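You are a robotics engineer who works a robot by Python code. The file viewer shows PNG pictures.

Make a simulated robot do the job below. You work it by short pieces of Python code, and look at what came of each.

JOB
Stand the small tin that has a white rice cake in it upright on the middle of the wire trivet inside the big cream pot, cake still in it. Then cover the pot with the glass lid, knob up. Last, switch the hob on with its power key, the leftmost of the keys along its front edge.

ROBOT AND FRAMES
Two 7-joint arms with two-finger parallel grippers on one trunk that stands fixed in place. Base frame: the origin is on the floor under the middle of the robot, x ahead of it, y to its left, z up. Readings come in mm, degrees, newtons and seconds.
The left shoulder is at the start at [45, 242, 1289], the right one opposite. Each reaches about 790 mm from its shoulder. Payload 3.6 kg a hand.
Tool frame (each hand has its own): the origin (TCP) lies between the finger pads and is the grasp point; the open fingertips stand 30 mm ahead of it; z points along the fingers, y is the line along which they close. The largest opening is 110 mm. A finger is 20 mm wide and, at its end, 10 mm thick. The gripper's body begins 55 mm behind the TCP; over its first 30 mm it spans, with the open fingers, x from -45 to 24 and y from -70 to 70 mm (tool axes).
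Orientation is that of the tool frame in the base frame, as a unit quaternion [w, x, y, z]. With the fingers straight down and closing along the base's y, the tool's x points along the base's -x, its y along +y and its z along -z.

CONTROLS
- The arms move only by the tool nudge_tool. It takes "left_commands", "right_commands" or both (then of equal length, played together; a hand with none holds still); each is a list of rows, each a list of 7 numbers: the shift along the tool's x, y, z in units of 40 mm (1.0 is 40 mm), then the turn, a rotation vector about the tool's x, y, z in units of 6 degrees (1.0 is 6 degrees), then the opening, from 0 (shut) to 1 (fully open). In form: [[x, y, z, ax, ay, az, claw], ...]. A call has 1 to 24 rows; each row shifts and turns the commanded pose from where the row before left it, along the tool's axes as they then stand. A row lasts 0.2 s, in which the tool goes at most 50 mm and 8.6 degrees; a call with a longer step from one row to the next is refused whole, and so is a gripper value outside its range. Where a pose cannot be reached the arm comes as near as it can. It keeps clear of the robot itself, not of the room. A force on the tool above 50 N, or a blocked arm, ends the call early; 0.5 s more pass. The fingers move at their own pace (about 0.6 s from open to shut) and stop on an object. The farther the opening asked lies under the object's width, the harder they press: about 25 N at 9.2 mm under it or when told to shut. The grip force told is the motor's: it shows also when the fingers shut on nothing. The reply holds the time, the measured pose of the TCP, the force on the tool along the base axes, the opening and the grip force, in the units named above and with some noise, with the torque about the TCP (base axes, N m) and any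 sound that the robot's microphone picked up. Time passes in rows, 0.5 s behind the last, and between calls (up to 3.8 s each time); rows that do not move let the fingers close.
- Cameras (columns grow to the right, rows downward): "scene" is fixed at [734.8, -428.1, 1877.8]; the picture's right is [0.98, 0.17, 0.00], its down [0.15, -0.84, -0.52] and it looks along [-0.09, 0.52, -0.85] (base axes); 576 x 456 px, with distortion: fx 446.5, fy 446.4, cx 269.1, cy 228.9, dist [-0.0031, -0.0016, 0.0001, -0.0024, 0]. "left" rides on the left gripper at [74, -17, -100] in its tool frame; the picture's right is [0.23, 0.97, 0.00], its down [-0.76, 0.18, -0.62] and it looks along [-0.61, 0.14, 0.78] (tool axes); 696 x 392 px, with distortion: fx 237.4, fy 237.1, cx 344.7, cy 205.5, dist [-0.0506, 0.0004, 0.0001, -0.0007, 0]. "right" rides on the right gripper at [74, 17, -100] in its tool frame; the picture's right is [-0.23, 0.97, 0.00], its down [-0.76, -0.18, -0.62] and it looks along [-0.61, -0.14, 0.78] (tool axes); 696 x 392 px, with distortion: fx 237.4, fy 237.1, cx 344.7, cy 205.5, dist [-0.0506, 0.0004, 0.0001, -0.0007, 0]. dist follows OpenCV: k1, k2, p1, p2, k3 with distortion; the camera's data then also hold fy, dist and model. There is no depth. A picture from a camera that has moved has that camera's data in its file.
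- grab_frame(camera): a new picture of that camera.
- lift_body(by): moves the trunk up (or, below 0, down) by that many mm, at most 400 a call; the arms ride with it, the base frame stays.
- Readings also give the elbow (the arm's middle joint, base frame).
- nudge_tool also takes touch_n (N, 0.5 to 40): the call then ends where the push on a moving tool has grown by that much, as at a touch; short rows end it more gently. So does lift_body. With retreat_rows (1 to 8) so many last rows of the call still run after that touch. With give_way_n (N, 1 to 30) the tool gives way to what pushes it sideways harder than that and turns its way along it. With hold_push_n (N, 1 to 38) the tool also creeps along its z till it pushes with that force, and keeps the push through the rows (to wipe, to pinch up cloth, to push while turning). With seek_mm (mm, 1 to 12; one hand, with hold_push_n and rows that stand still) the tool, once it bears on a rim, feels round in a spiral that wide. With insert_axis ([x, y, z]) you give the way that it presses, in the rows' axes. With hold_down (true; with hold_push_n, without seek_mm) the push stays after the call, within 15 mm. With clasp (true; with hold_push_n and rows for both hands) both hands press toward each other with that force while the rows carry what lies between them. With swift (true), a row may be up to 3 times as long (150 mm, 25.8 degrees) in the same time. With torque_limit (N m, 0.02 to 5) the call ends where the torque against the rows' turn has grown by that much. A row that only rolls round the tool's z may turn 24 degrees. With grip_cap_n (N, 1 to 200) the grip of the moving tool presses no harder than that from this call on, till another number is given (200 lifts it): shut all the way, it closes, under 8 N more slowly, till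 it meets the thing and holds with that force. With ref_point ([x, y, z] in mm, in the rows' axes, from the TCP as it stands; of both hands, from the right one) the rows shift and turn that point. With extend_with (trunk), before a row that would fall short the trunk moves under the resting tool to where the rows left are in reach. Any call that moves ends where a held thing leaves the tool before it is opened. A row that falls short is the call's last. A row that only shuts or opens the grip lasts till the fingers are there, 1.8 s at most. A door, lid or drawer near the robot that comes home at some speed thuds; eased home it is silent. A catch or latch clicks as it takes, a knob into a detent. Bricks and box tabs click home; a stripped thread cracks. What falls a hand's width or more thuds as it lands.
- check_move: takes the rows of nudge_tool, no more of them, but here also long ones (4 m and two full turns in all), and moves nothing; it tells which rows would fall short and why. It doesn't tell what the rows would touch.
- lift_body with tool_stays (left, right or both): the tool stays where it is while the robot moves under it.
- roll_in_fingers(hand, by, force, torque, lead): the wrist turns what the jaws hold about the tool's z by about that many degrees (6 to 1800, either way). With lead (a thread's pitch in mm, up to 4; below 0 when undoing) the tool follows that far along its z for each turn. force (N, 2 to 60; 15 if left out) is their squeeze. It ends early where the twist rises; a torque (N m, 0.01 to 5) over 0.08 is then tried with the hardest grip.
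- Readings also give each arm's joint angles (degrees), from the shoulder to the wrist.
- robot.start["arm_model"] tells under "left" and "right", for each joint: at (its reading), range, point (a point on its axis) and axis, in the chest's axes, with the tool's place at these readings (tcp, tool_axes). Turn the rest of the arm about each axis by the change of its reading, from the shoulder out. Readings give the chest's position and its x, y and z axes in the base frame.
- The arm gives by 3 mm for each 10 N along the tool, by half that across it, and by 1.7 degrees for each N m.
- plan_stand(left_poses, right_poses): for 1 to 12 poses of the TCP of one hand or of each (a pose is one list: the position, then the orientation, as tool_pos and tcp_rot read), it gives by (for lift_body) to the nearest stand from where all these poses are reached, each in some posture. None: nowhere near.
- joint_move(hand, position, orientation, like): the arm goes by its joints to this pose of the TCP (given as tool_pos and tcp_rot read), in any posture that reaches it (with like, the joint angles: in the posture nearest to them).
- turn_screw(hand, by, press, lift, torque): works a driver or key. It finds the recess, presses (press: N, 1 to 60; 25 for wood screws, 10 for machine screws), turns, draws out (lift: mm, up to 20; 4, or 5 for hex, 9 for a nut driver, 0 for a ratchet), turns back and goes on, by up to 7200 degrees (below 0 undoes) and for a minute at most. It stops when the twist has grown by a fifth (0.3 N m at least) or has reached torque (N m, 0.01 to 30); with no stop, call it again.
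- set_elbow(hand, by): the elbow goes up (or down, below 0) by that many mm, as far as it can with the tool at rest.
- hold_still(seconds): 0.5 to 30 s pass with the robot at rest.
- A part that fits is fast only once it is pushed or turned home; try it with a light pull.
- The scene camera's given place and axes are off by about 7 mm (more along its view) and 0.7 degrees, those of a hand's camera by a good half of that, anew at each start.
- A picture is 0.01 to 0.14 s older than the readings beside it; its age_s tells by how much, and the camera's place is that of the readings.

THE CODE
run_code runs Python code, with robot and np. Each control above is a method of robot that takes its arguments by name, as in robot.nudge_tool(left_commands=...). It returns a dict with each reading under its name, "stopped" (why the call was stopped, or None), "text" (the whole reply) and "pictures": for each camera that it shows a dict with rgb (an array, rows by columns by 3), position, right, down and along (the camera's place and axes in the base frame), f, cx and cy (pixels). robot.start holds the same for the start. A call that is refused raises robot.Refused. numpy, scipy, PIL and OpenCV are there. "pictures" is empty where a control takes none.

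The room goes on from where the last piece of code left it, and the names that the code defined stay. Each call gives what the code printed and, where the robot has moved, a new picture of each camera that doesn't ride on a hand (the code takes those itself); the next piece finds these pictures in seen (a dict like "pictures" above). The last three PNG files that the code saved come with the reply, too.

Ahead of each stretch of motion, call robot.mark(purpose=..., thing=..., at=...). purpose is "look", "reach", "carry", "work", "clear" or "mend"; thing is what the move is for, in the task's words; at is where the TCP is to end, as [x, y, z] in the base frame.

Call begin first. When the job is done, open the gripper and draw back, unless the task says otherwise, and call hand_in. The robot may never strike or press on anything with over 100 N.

Request:
begin()

```text
The code runs in /workdir/runs/start0.
time_s: 0.0
left_tool_pos: [381.7, 247.4, 1301.3]
left_tcp_rot: [0.0, 0.0, 1.0, 0.0]
left_ft_force: [0.3, 0.4, -0.5]
left_moment: [0.0, -0.02, 0.02]
left_grip_width: 110.0
left_grasp_force: 0.1
left_joint angles: [137.9, 51.8, -106.1, 110.0, 163.9, -122.9, 99.5]
left_elbow: [205.5, 469.8, 1431.7]
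right_tool_pos: [470.3, -68.2, 1213.4]
right_tcp_rot: [-0.001, 0.0, 1.0, 0.0]
right_ft_force: [1.1, 0.3, 0.2]
right_moment: [-0.03, 0.03, -0.02]
right_grip_width: 110.1
right_grasp_force: 0.0
right_joint angles: [116.4, 19.8, -100.1, 88.0, -103.3, 107.6, -148.3]
right_elbow: [327.3, -321.9, 1399.1]
trunk travel left (down, up): [-403.0, 360.0]
chest position: [26.4, 0.3, 1289.9]
chest axes: [[0.9975, 0.0, -0.0714], [0.0, 1.0, -0.0001], [0.0714, 0.0001, 0.9975]]
at 0 s; pictures: scene
```

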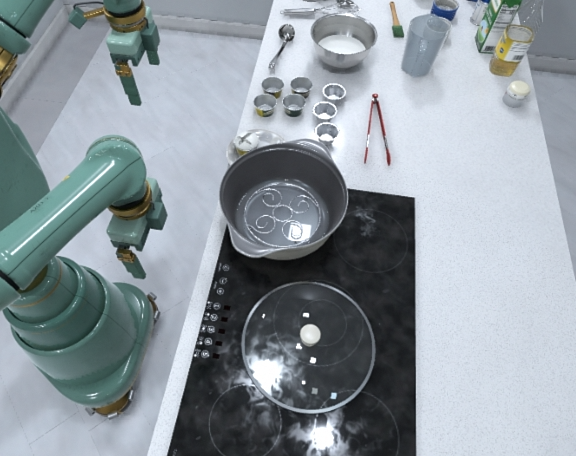

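```python
from PIL import Image
import cv2, json
print(robot.start.keys())
print(robot.start['arm_model'])
def save(p,name,crop=None,s=2):
    im=Image.fromarray(p['rgb'] if isinstance(p,dict) else p)
    if crop: im=im.crop(crop)
    im=im.resize((int(im.width*s),int(im.height*s)),Image.BICUBIC); im.save(name)
S0=robot.grab_frame(camera='scene')['pictures']['scene']
L0=robot.grab_frame(camera='left')['pictures']['left']
R0=robot.grab_frame(camera='right')['pictures']['right']
print({k:v for k,v in S0.items() if k!='rgb'})
print({k:v for k,v in L0.items() if k!='rgb'})
print({k:v for k,v in R0.items() if k!='rgb'})
save(S0,'s.png',(180,50,420,290),5);save(L0,'l.png');save(R0,'r.png')
```

```text
dict_keys(['stopped', 'text', 'time_s', 'left_tool_pos', 'left_tcp_rot', 'left_ft_force', 'left_moment', 'left_grip_width', 'left_grasp_force', 'left_joint angles', 'left_elbow', 'right_tool_pos', 'right_tcp_rot', 'right_ft_force', 'right_moment', 'right_grip_width', 'right_grasp_force', 'right_joint angles', 'right_elbow', 'trunk travel left (down, up)', 'chest position', 'chest axes', 'pictures', 'arm_model'])
{'left': {'at': [137.91, 51.84, -106.1, 110.0, 163.86, -122.91, 99.45], 'range': [[-66.0, 170.0], [-23.0, 147.0], [-147.0, 147.0], [2.0, 144.0], [-164.0, 164.0], [-164.0, 164.0], [-172.0, 172.0]], 'point': [[19.4, 173.6, 0.2], [19.4, 241.6, 0.3], [58.1, 315.2, 43.2], [169.3, 469.6, 154.3], [236.3, 409.0, 188.7], [339.6, 247.1, 226.9], [343.6, 247.1, 172.1]], 'axis': [[0.0, -1.0, -0.0001], [-0.7425, -0.0001, 0.6699], [-0.4139, -0.7863, -0.4588], [0.5672, 0.1714, -0.8055], [-0.5275, 0.8268, -0.1955], [-0.8879, 0.142, 0.4376], [-0.0717, -0.0001, 0.9974]], 'slides': [False, False, False, False, False, False, False], 'tcp': [353.3, 247.1, 37.4], 'tool_axes': [[-0.9974, -0.0003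, -0.0717], [-0.0003, 1.0, 0.0], [0.0717, 0.0001, -0.9974]]}, 'right': {'at': [116.43, 19.77, -100.12, 88.0, -103.27, 107.61, -148.27], 'range': [[-66.0, 170.0], [-23.0, 147.0], [-147.0, 147.0], [2.0, 144.0], [-164.0, 164.0], [-164.0, 164.0], [-172.0, 172.0]], 'point': [[19.4, -173.8, 0.2], [19.4, -241.8, 0.2], [98.2, -273.5, 39.4], [293.2, -320.4, 130.8], [354.8, -246.9, 143.5], [434.2, -67.9, 144.6], [438.1, -67.9, 89.8]], 'axis': [[0.0, -1.0, -0.0001], [0.4456, 0.0001, -0.8953], [0.8425, -0.3383, 0.4192], [-0.3854, 0.1653, 0.9078], [0.4056, 0.914, 0.0057], [-0.4191, 0.7365, -0.531], [0.0709, 0.0003, -0.9975]], 'slides': [False, False, False, False, False, False, False], 'tcp': [447.7, -67.9, -44.9], 'tool_axes': [[-0.9975, -0.0003, -0.0709], [-0.0003, 1.0, 0.0002], [0.0709, 0.0003, -0.9975]]}}
{'position': array([ 734.8, -428.1, 1877.8]), 'right': array([0.9846, 0.1747, 0.    ]), 'down': array([ 0.1488, -0.8386, -0.5241]), 'along': array([-0.0916,  0.516 , -0.8517]), 'f': 446.5, 'cx': 269.1, 'cy': 228.9, 'fy': 446.4, 'dist': array([-0.0031, -0.0016,  0.0001, -0.0024,  0.    ]), 'model': 'radial', 'age_s': 0.071}
{'position': array([ 309.5,  229.5, 1402.2]), 'right': array([-0.2283,  0.9736,  0.0023]), 'down': array([0.7615, 0.1771, 0.6235]), 'along': array([ 0.6066,  0.1441, -0.7819]), 'f': 237.4, 'cx': 344.7, 'cy': 205.5, 'fy': 237.1, 'dist': array([-0.0506,  0.0004,  0.0001, -0.0007,  0.    ]), 'model': 'radial', 'age_s': 0.04}
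{'position': array([ 395.5,  -51.4, 1312.7]), 'right': array([ 2.278e-01,  9.737e-01, -6.000e-04]), 'down': array([ 0.7629, -0.178 ,  0.6215]), 'along': array([ 0.605 , -0.1421, -0.7834]), 'f': 237.4, 'cx': 344.7, 'cy': 205.5, 'fy': 237.1, 'dist': array([-0.0506,  0.0004,  0.0001, -0.0007,  0.    ]), 'model': 'radial', 'age_s': 0.041}
at 0 s; pictures: s.png, l.png, r.png
```

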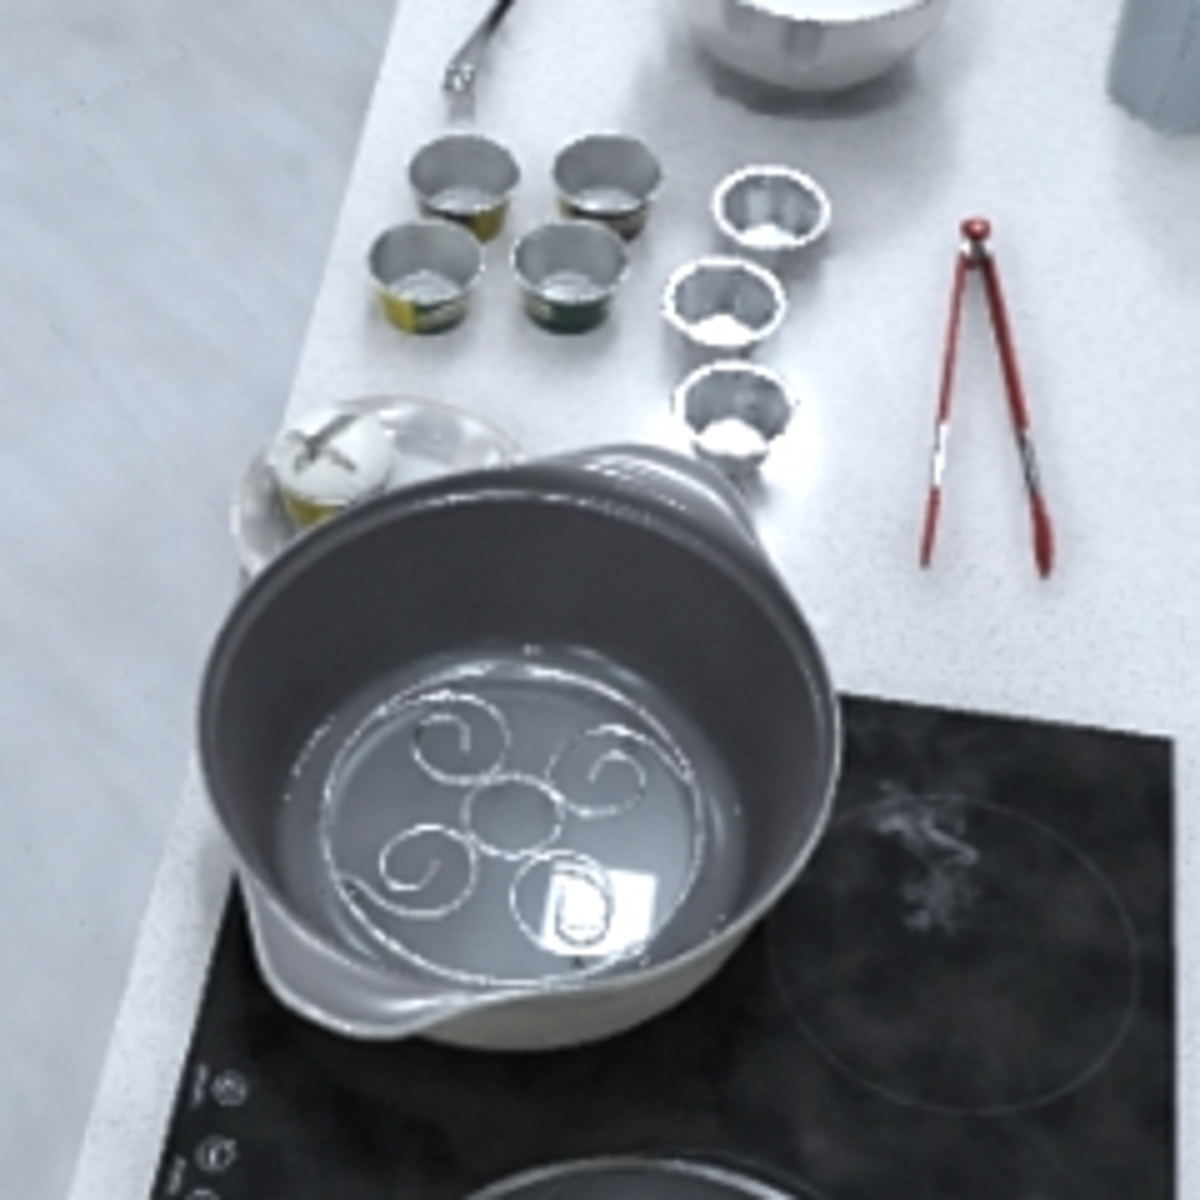

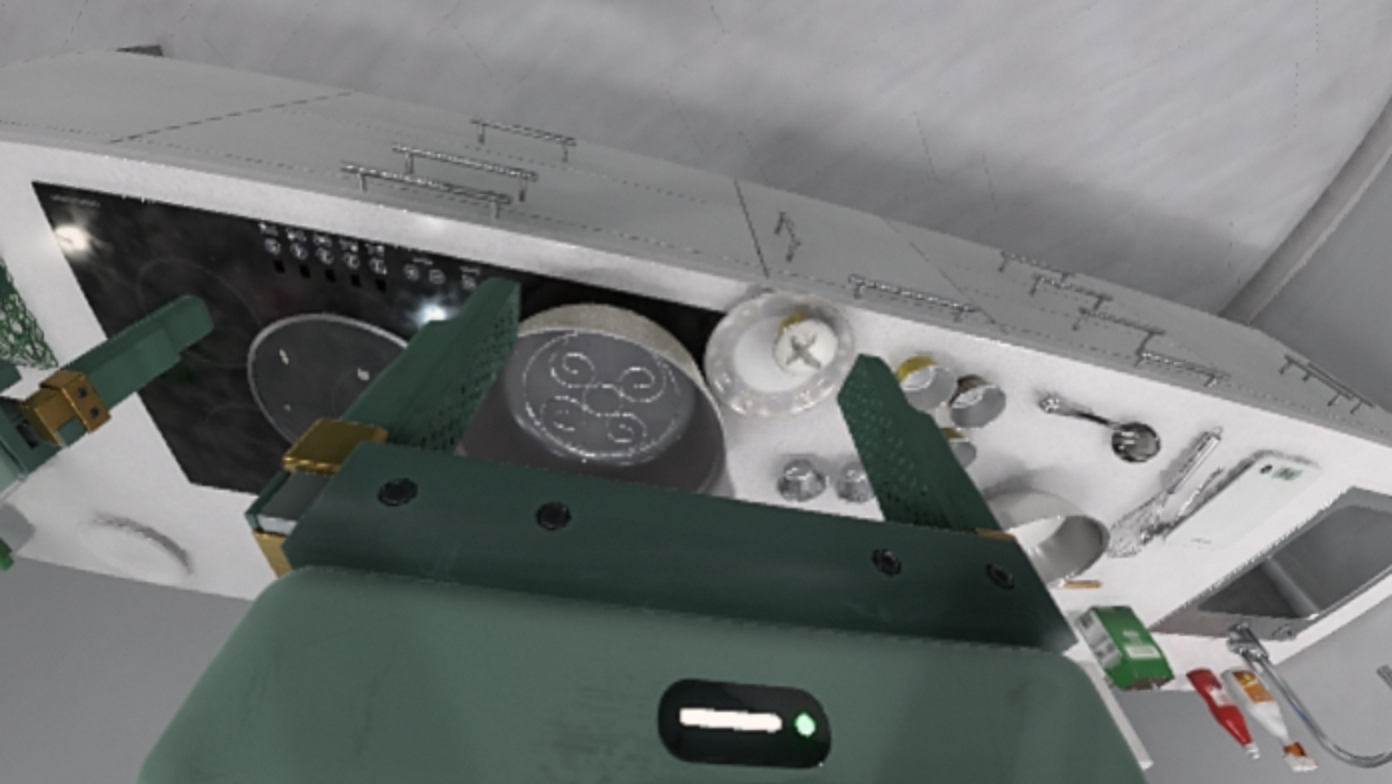

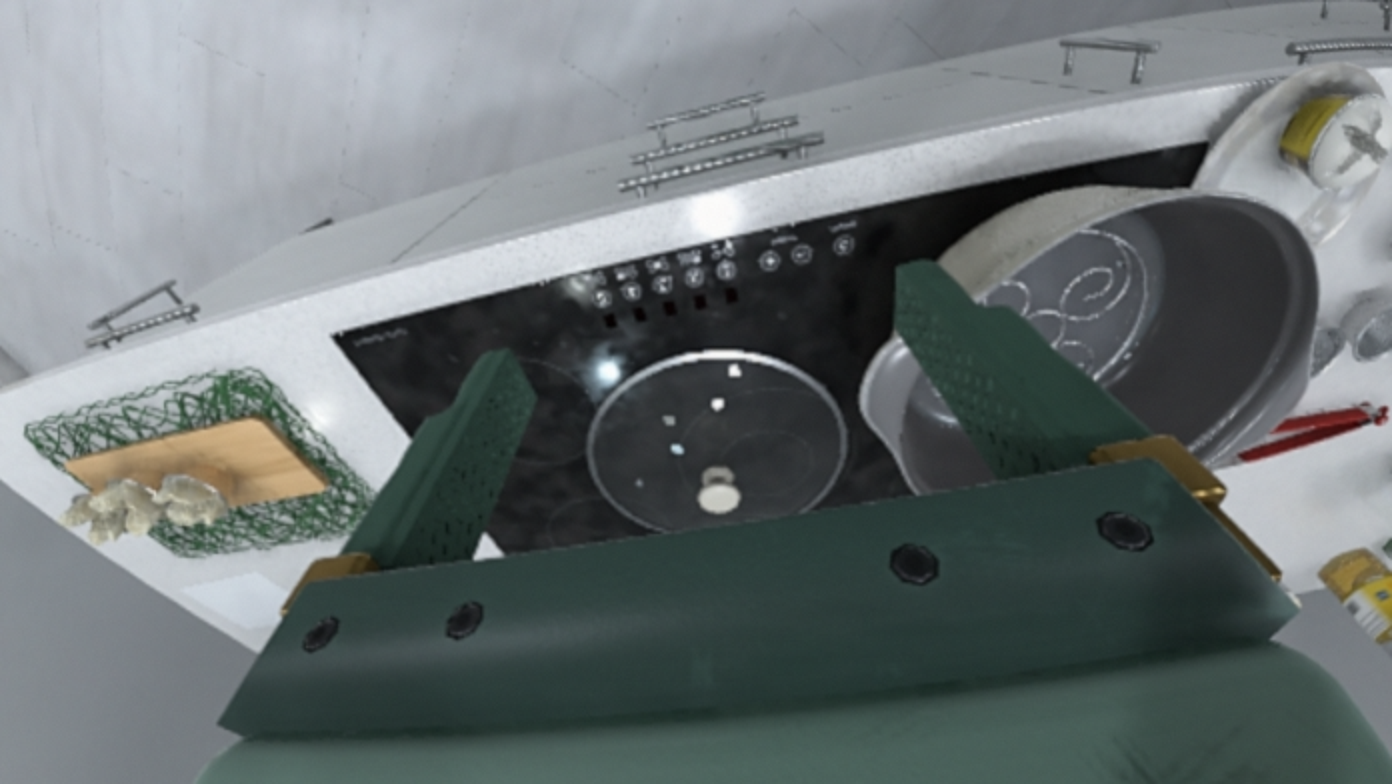

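```python
def grab(c,n=4):
    ps=[robot.grab_frame(camera=c)['pictures'][c] for i in range(n)]
    p=dict(ps[-1]); p['rgb']=np.mean([q['rgb'].astype(float) for q in ps],0).round().astype(np.uint8)
    for k in ['position','right','down','along']: p[k]=np.mean([q[k] for q in ps],0)
    return p
def Kmat(p): return np.array([[p['f'],0,p['cx']],[0,p['fy'],p['cy']],[0,0,1.]])
def Rc(p):
    M=np.array([p['right'],p['down'],p['along']]).T
    u,s,vt=np.linalg.svd(M); return u@vt
def ray(p,uv):
    n=cv2.undistortPointsIter(np.array([[uv]],float),Kmat(p),np.array(p['dist']),None,None,(3,100,1e-9))[0,0]
    d=Rc(p)@np.array([n[0],n[1],1]); return np.array(p['position']),d/np.linalg.norm(d)
def onz(p,uv,z):
    o,d=ray(p,uv); return o+d*(z-o[2])/d[2]
def proj(p,X):
    X=np.atleast_2d(np.array(X,float)); Xc=(X-p['position'])@Rc(p)
    return cv2.projectPoints(Xc,np.zeros(3),np.zeros(3),Kmat(p),np.array(p['dist']))[0][:,0]
def tri(*obs):
    A=np.zeros((3,3));b=np.zeros(3);rs=[]
    for p,uv in obs:
        o,d=ray(p,uv);M=np.eye(3)-np.outer(d,d);A+=M;b+=M@o;rs.append((M,o))
    X=np.linalg.solve(A,b); return X.round(1),[round(np.linalg.norm(M@(X-o)),1) for M,o in rs]
S0=grab('scene');L0=grab('left');R0=grab('right')
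save(S0,'s.png',(180,240,400,440),5);save(L0,'l.png',(220,120,450,260),6);save(R0,'r.png',(270,80,470,280),6)
```

```text
at 0 s; pictures: s.png, l.png, r.png
```

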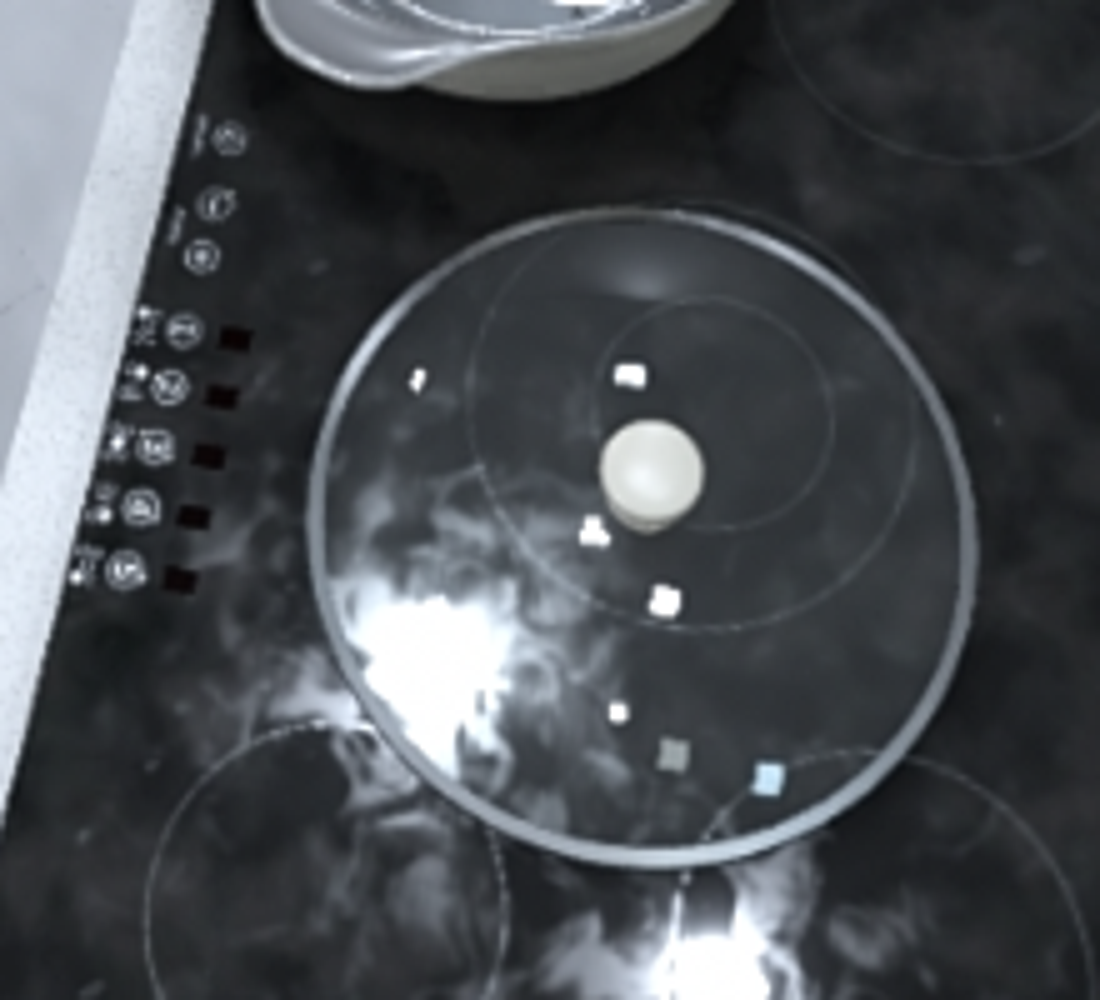

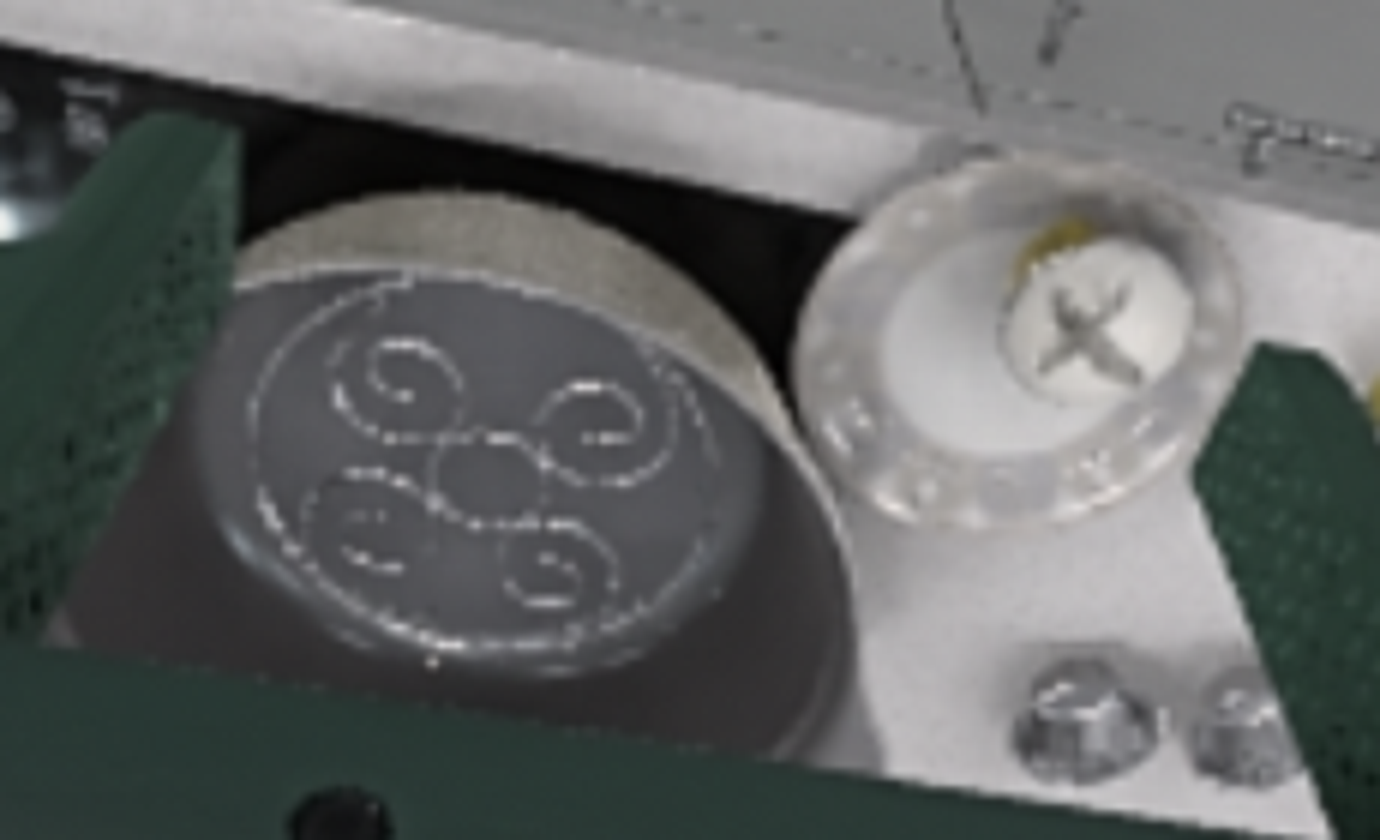

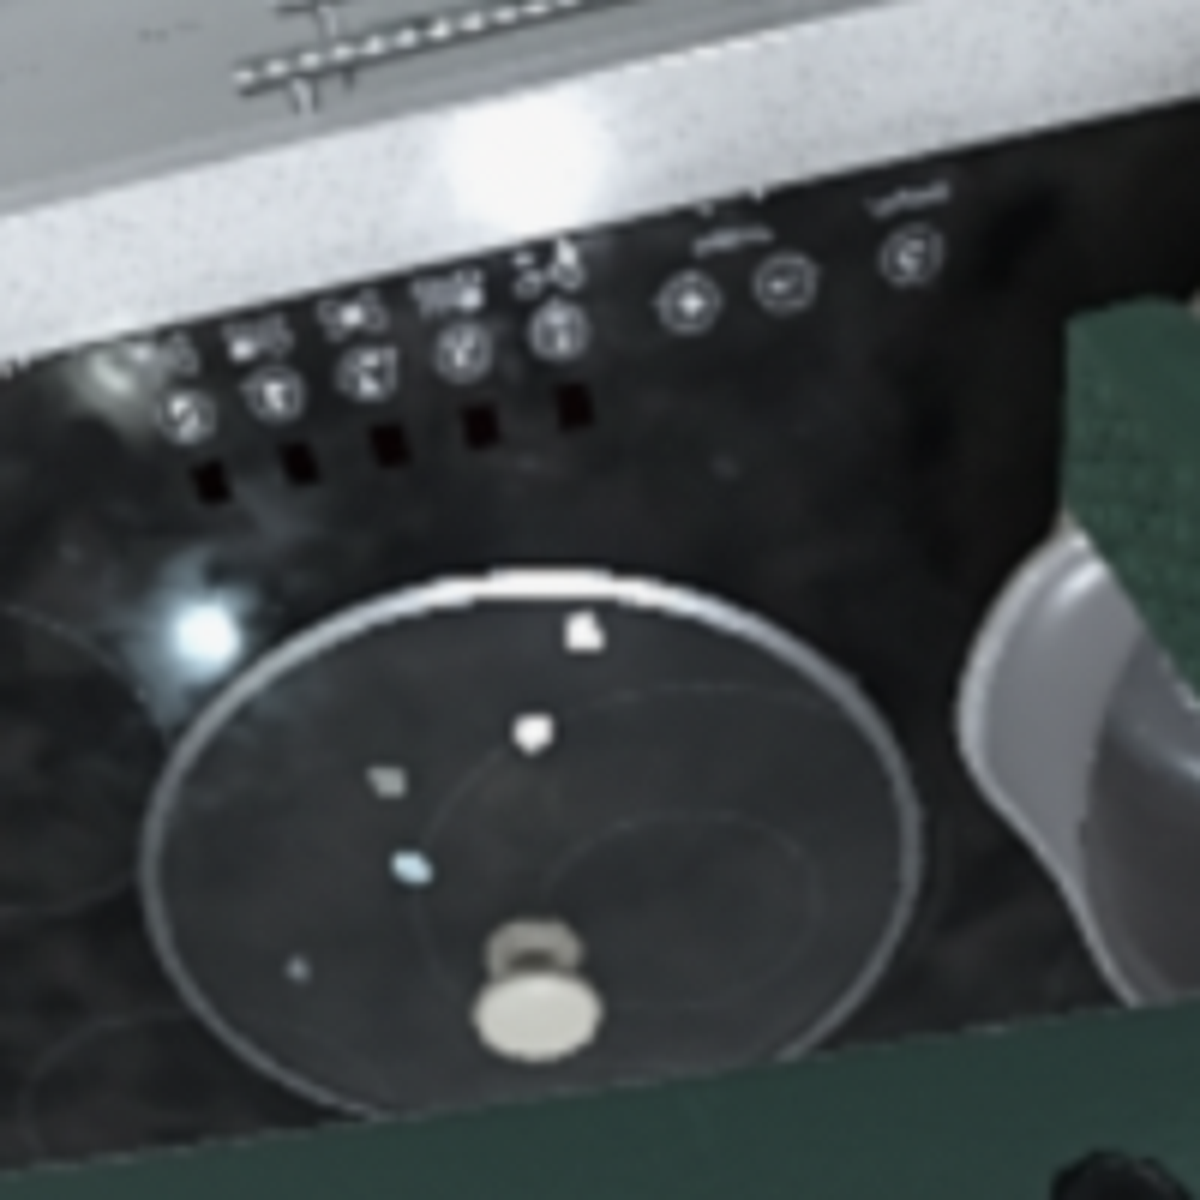

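```python
def C(x0,y0,s): return lambda X,Y:(x0+X/s-.5,y0+Y/s-.5)
s1=C(180,50,5);s2=C(180,240,5);l1=C(220,120,6);r1=C(270,80,6);f2=C(0,0,2)
print('power',tri((S0,s2(229,138)),(R0,r1(911,257)),(L0,l1(85,124))))
print('minus',tri((S0,s2(215,204)),(R0,r1(785,283)),(L0,f2(436,276))))
print('plus',tri((S0,s2(201,256)),(R0,r1(689,302)),(L0,f2(411,271))))
print('k1',tri((S0,s2(184,329)),(R0,r1(558,331)),(L0,f2(378,266))))
print('k5',tri((S0,s2(125,569)),(R0,r1(187,417)),(L0,f2(273,246))))
print('d1',tri((S0,s2(235,339)),(R0,r1(574,406)),(L0,f2(380,285))))
print('d5',tri((S0,s2(180,581)),(R0,r1(210,483)),(L0,f2(280,266))))
print('knob',tri((S0,s2(652,469)),(R0,r1(538,1016))))
print('triv',tri((S0,s1(513,815)),(L0,l1(489,481))))
print('cake',tri((S0,s1(318,447)),(L0,l1(1084,333)),(R0,f2(1364,143))))
print('hobcorner',tri((R0,f2(331,333)),(L0,f2(33,182))))
save(S0,'s.png',(220,110,290,180),14);save(L0,'l.png',(370,140,440,210),14);save(R0,'r.png',(596,20,696,120),10)
```

```text
power (array([554.7,  39. , 918.9]), [np.float64(12.3), np.float64(3.5), np.float64(9.4)])
minus (array([555.9,   4.3, 917.2]), [np.float64(12.1), np.float64(3.3), np.float64(10.0)])
plus (array([555.9, -22.6, 916.3]), [np.float64(12.3), np.float64(3.1), np.float64(10.4)])
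k1 (array([557.3, -59.4, 914.8]), [np.float64(12.5), np.float64(1.8), np.float64(11.8)])
k5 (array([ 558.7, -172.5,  913. ]), [np.float64(12.0), np.float64(0.6), np.float64(11.9)])
d1 (array([580.8, -59.8, 914.9]), [np.float64(12.2), np.float64(2.6), np.float64(10.6)])
d5 (array([ 582.6, -173. ,  910.7]), [np.float64(11.6), np.float64(0.4), np.float64(11.9)])
knob (array([ 768. , -113.2,  980.1]), [np.float64(5.7), np.float64(5.7)])
triv (array([663.1, 200.3, 943.8]), [np.float64(9.3), np.float64(9.3)])
cake (array([523.1, 390.5, 986.2]), [np.float64(9.5), np.float64(8.2), np.float64(1.6)])
hobcorner (array([ 545.1, -461.1,  890.1]), [np.float64(10.0), np.float64(10.0)])
at 0 s; pictures: s.png, l.png, r.png
```

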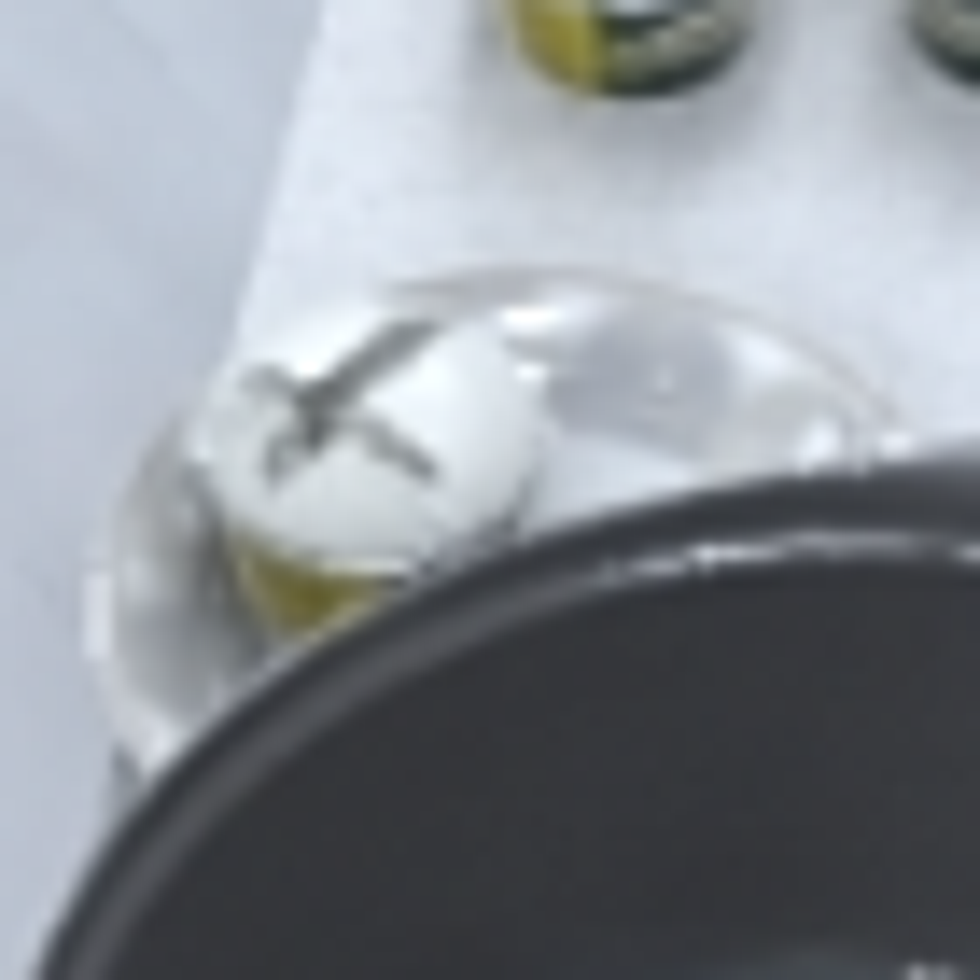

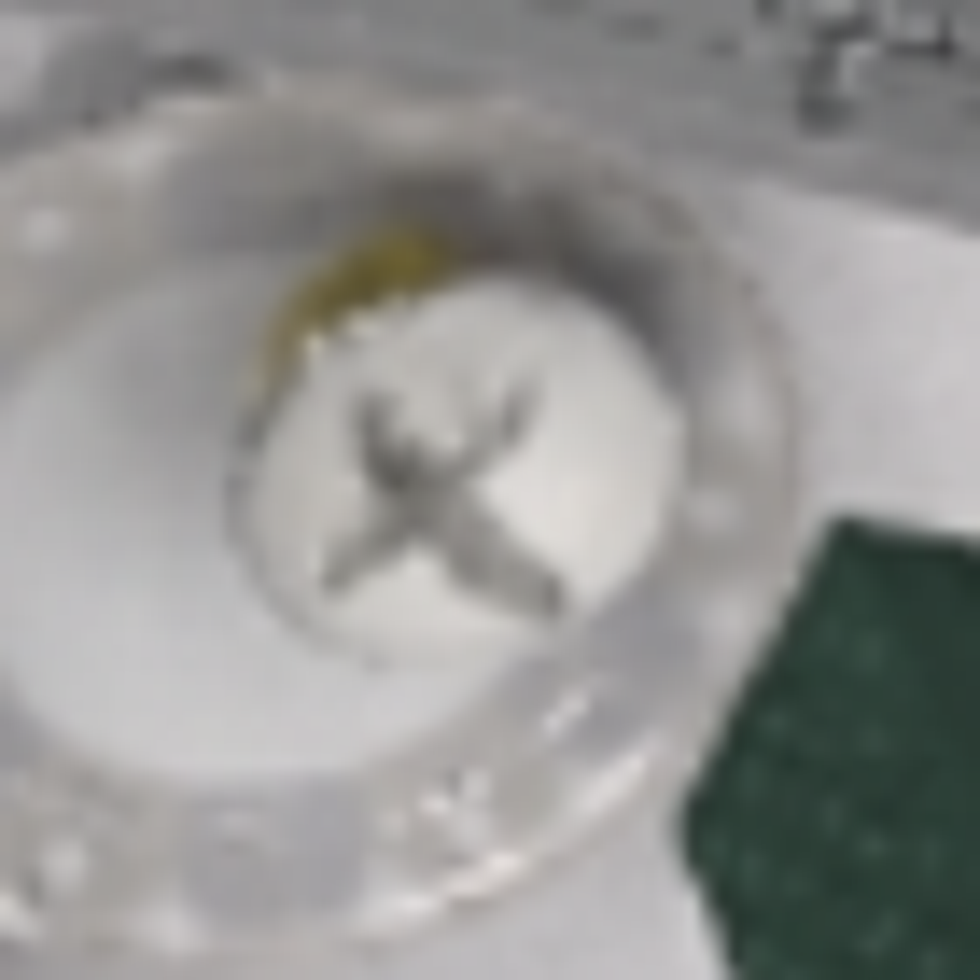

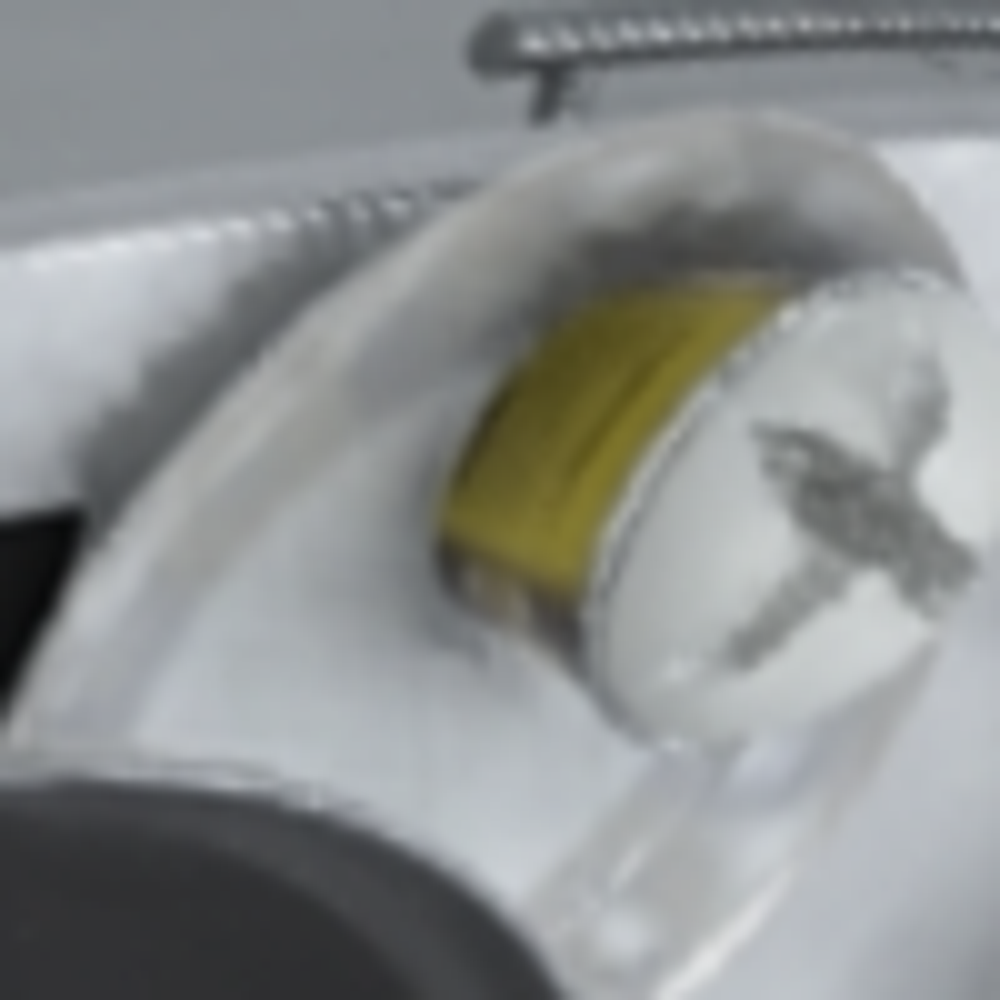

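```python
def multi(items,name):
    ims=[]
    for p,crop,s in items:
        im=Image.fromarray(p['rgb'] if isinstance(p,dict) else p).crop(crop); ims.append(im.resize((im.width*s,im.height*s),Image.BICUBIC))
    W=sum(i.width for i in ims);H=max(i.height for i in ims);o=Image.new('RGB',(W,H));x=0
    for i in ims:o.paste(i,(x,0));x+=i.width
    o.save(name)
from scipy.spatial.transform import Rotation as Rot
def q2R(q): return Rot.from_quat([q[1],q[2],q[3],q[0]]).as_matrix()
def R2q(R):
    q=Rot.from_matrix(R).as_quat(); return [q[3],q[0],q[1],q[2]]
g=robot.grab_frame(camera='left');print(g.keys(),g['text'])
st=robot.start
for h,p in (('left',L0),('right',R0)):
    T=np.array(st[h+'_tool_pos']);R=q2R(st[h+'_tcp_rot'])
    print(h,R.T@(p['position']-T),(R.T@Rc(p)).T)
    for pt in ([10,55,30],[-10,55,30],[10,-55,30],[-10,-55,30],[10,65,30],[10,-65,30]):
        print(pt,proj(p,T+R@pt),proj(S0,T+R@pt))
multi([(S0,(100,20,175,115),9),(S0,(100,195,175,290),9)],'s.png')
multi([(L0,(215,125,285,195),10),(L0,(405,165,475,235),10)],'l.png')
multi([(R0,(210,160,280,230),10),(R0,(435,115,505,185),10)],'r.png')
```

```text
dict_keys(['stopped', 'text', 'taken', 'pictures']) taken
left [  72.2  -17.9 -100.9] [[ 0.22830368  0.97358725 -0.00230158]
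 [-0.76152216  0.17710107 -0.6234735 ]
 [-0.60659824  0.144094    0.7818411 ]]
[10, 55, 30] [[432.93535422 172.2006484 ]] [[158.08309252  60.84417078]]
[-10, 55, 30] [[419.98725686 196.65687381]] [[167.39243193  61.95698915]]
[10, -55, 30] [[256.46979141 134.48648909]] [[140.98114164  97.18613463]]
[-10, -55, 30] [[256.18919719 164.53409572]] [[150.86821782  98.44618619]]
[10, 65, 30] [[446.91735212 175.32821523]] [[159.53352261  57.76151718]]
[10, -65, 30] [[238.74984442 130.88095642]] [[139.31400929 100.72823925]]
right [ 74.9984502   16.8        -99.15020155] [[-2.27787842e-01  9.73710767e-01  2.03491173e-04]
 [-7.61669190e-01 -1.78053080e-01 -6.23022588e-01]
 [-6.06607570e-01 -1.42071964e-01  7.82203818e-01]]
[10, 55, 30] [[435.03683852 140.00145302]] [[162.59099257 215.52101466]]
[-10, 55, 30] [[435.1137277  169.54696574]] [[172.99758638 217.10802067]]
[10, -55, 30] [[258.48627012 177.1041383 ]] [[143.63683252 267.80711918]]
[-10, -55, 30] [[271.32827503 201.24121094]] [[154.767978   269.62864728]]
[10, 65, 30] [[452.65415802 136.45652935]] [[164.18519593 211.12066224]]
[10, -65, 30] [[244.41107929 180.18304971]] [[141.77360699 272.9438481 ]]
at 0 s; pictures: s.png, l.png, r.png
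```

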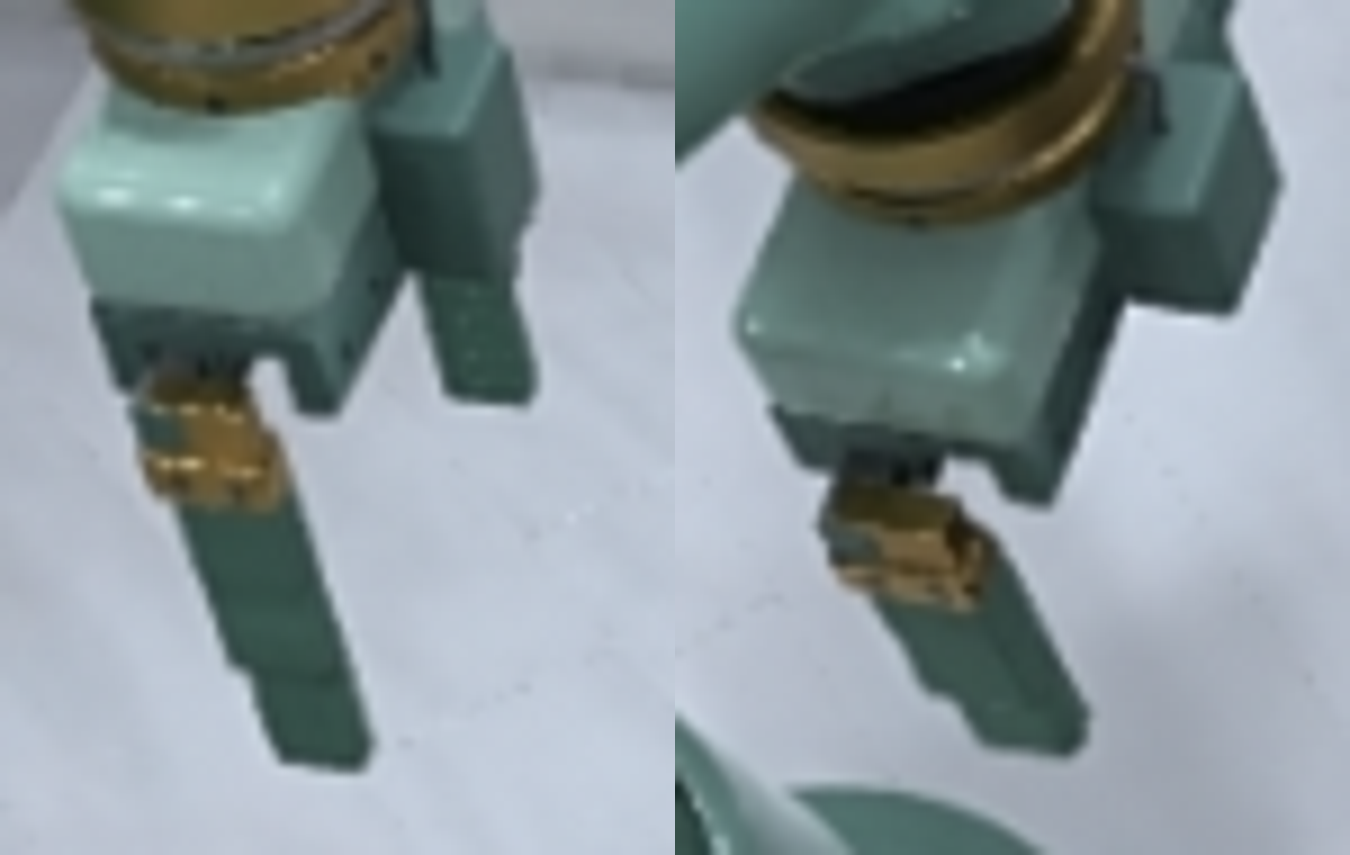

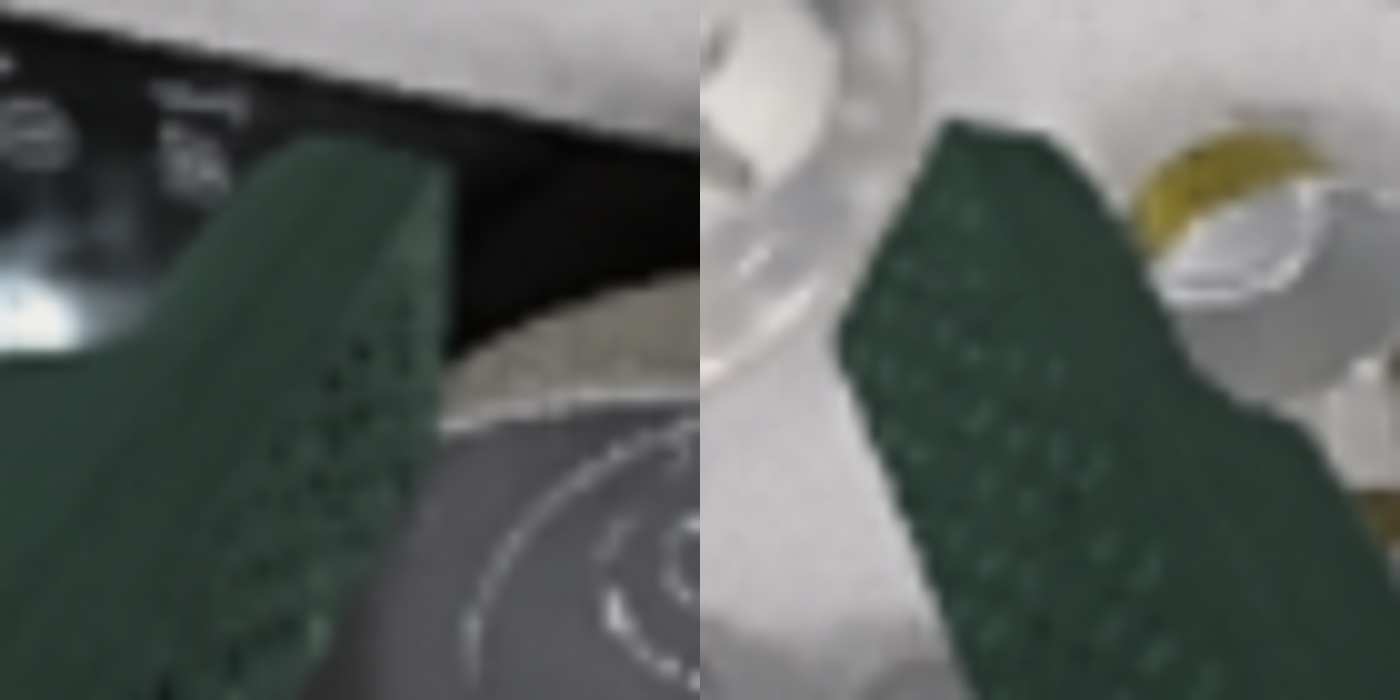

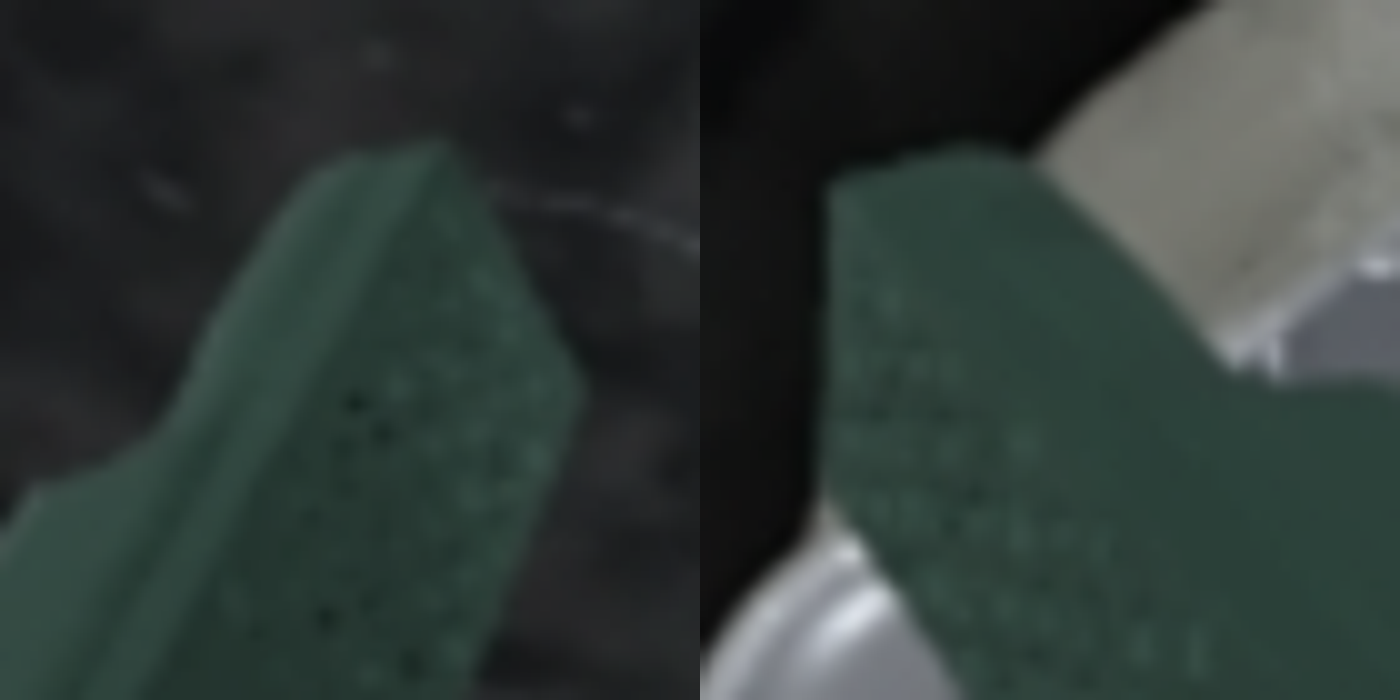

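```python
from scipy.optimize import least_squares
views={'S0':(S0,'scene'),'L0':(L0,'left'),'R0':(R0,'right')}
TL0=(np.array(st['left_tool_pos']),q2R(st['left_tcp_rot']));TR0=(np.array(st['right_tool_pos']),q2R(st['right_tcp_rot']))
sa=C(100,20,9);sb=C(25,195,9);la=C(215,125,10);lb=C(335,165,10);ra=C(210,160,10);rb=C(365,115,10)
tipobs=[('L0',TL0,(1,-1,0),la(455,165)),('L0',TL0,(1,1,0),lb(948,118)),('L0',TL0,(-1,1,0),lb(836,345)),
('R0',TR0,(1,-1,0),ra(448,138)),('R0',TR0,(-1,-1,0),ra(590,385)),('R0',TR0,(1,1,0),rb(827,185)),('R0',TR0,(-1,1,0),rb(822,490)),
('S0',TL0,(1,-1,1),sa(278,765)),('S0',TL0,(-1,-1,1),sa(365,773)),('S0',TL0,(-1,-1,0),sa(377,742)),('S0',TL0,(1,1,0),sa(446,401)),('S0',TL0,(-1,1,0),sa(531,408)),
('S0',TR0,(1,-1,1),sb(980,747)),('S0',TR0,(-1,-1,1),sb(1076,757)),('S0',TR0,(-1,-1,0),sb(1092,715))]
pts={'power':[('S0',s2(229,138)),('R0',r1(911,257)),('L0',la(193,160))],
'minus':[('S0',s2(215,204)),('R0',r1(785,283)),('L0',la(35,132))],
'plus':[('S0',s2(201,256)),('R0',r1(689,302)),('L0',f2(411,271))],
'k1':[('S0',s2(184,329)),('R0',r1(558,331)),('L0',f2(378,266))],
'k5':[('S0',s2(125,569)),('R0',r1(187,417)),('L0',f2(273,246))],
'd1':[('S0',s2(235,339)),('R0',r1(574,406)),('L0',f2(380,285))],
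'd5':[('S0',s2(180,581)),('R0',r1(210,483)),('L0',f2(280,266))],
'knob':[('S0',s2(652,469)),('R0',r1(538,1016))],
'triv':[('S0',s1(513,815)),('L0',l1(489,481))],
'cakeA':[('S0',C(220,110,14)(440,478)),('L0',C(370,140,14)(322,590)),('R0',C(596,20,10)(728,665))],
'hobcorner':[('R0',f2(331,333)),('L0',f2(33,182))],
'tongs':[('S0',s1(976,230)),('R0',f2(1382,414))],
}
hobpts=['power','minus','plus','k1','k5','d1','d5','hobcorner']
camidx={'scene':0,'left':1,'right':2}
def corr(p,d):
    q=dict(p);R=Rc(p);q['position']=np.array(p['position'])+R@d[:3];R2=R@Rot.from_rotvec(np.radians(d[3:])).as_matrix()
    q['right'],q['down'],q['along']=R2.T;return q
hobz_prior=None
def BA(verbose=True):
    global D,P,V,hobz
    names=list(pts);vn=list(views)
    X0=[tri(*[(views[v][0],uv) for v,uv in pts[n]])[0] for n in names]
    x0=np.r_[np.zeros(18),10,55,30,9,915,np.zeros(6*len(vn)),np.ravel(X0)]
    def unpack(x):
        D=x[:18].reshape(3,6);E=x[23:23+6*len(vn)].reshape(-1,6)
        V={v:corr(views[v][0],D[camidx[views[v][1]]]+(E[i] if views[v][1]!='scene' else 0)) for i,v in enumerate(vn)}
        return D,E,V,dict(zip(names,x[23+6*len(vn):].reshape(-1,3)))
    def res(x):
        D,E,V,P=unpack(x);a,b,c,t,hz=x[18:23]
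        r=[D[0]/[6,6,9,.6,.6,.6],D[1]/[3,3,4,.35,.35,.35],D[2]/[3,3,4,.35,.35,.35],[(a-10)/.7,(b-55)/.5,(c-30)/.7,(t-9)/1],(E/[.6,.6,.6,.08,.08,.08]).ravel()]
        if hobz_prior: r.append([(hz-hobz_prior)/1])
        for v,(T,R),(i,j,k),uv in tipobs: r.append((proj(V[v],T+R@[i*a,j*(b+k*t),c])[0]-uv)/(1 if v[0]=='S' else 1.5))
        for n in names:
            for v,uv in pts[n]: r.append((proj(V[v],P[n])[0]-uv)/.5)
            if n in hobpts:r.append([(P[n][2]-hz)/.3])
        return np.concatenate(r)
    s=least_squares(res,x0,loss='soft_l1',f_scale=2)
    D,E,V,P=unpack(s.x);hobz=s.x[22]
    sd=np.sqrt(np.diag(np.linalg.inv(s.jac.T@s.jac)))
    if verbose:
        print('cost',s.cost,'\n',D.round(2),s.x[18:23].round(1),sd[22].round(1))
        for i,n in enumerate(names):print(n,P[n].round(1),sd[23+6*len(vn)+3*i:][:3].round(1),[np.linalg.norm(proj(V[v],P[n])[0]-uv).round(1).item() for v,uv in pts[n]])
np.set_printoptions(suppress=True,precision=2)
BA()
save(R0,'r.png',(420,70,696,260),5)
```

```text
cost 13.732192798199861 
 [[10.9  -3.4   2.37  0.1   0.24  0.51]
 [ 1.24 -1.22 -7.08  0.06 -0.44  0.1 ]
 [-2.13  0.75 10.68 -0.26  0.14 -0.  ]] [  9.6  55.4  30.    9.5 918.4] 2.3
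power [560.8  37.7 918.4] [1.6 1.1 2.3] [0.4, 0.4, 0.3]
minus [561.2   3.3 918.4] [1.6 1.1 2.3] [0.1, 0.1, 0.2]
plus [560.6 -23.7 918.4] [1.6 1.1 2.3] [0.2, 0.2, 0.3]
k1 [561.3 -60.1 918.4] [1.6 1.2 2.3] [0.2, 0.4, 0.4]
k5 [ 561.5 -171.4  918.4] [1.6 1.4 2.3] [0.3, 0.3, 0.2]
d1 [584.6 -60.7 918.4] [1.6 1.2 2.3] [0.2, 0.2, 0.2]
d5 [ 584.7 -171.7  918.3] [1.7 1.5 2.3] [0.5, 0.3, 0.5]
knob [ 777.4 -110.8  977.1] [2.2 1.4 2.9] [0.1, 0.1]
triv [672.4 201.6 940.8] [2.  1.6 3. ] [0.1, 0.1]
cakeA [556.6 394.  966. ] [1.8 2.2 3. ] [0.2, 0.3, 0.2]
hobcorner [ 533.9 -433.6  918.4] [2.1 3.  2.3] [0.3, 0.4]
tongs [887.6 685.1 928. ] [3.8 5.8 5. ] [0.1, 0.1]
at 0 s; pictures: r.png
```

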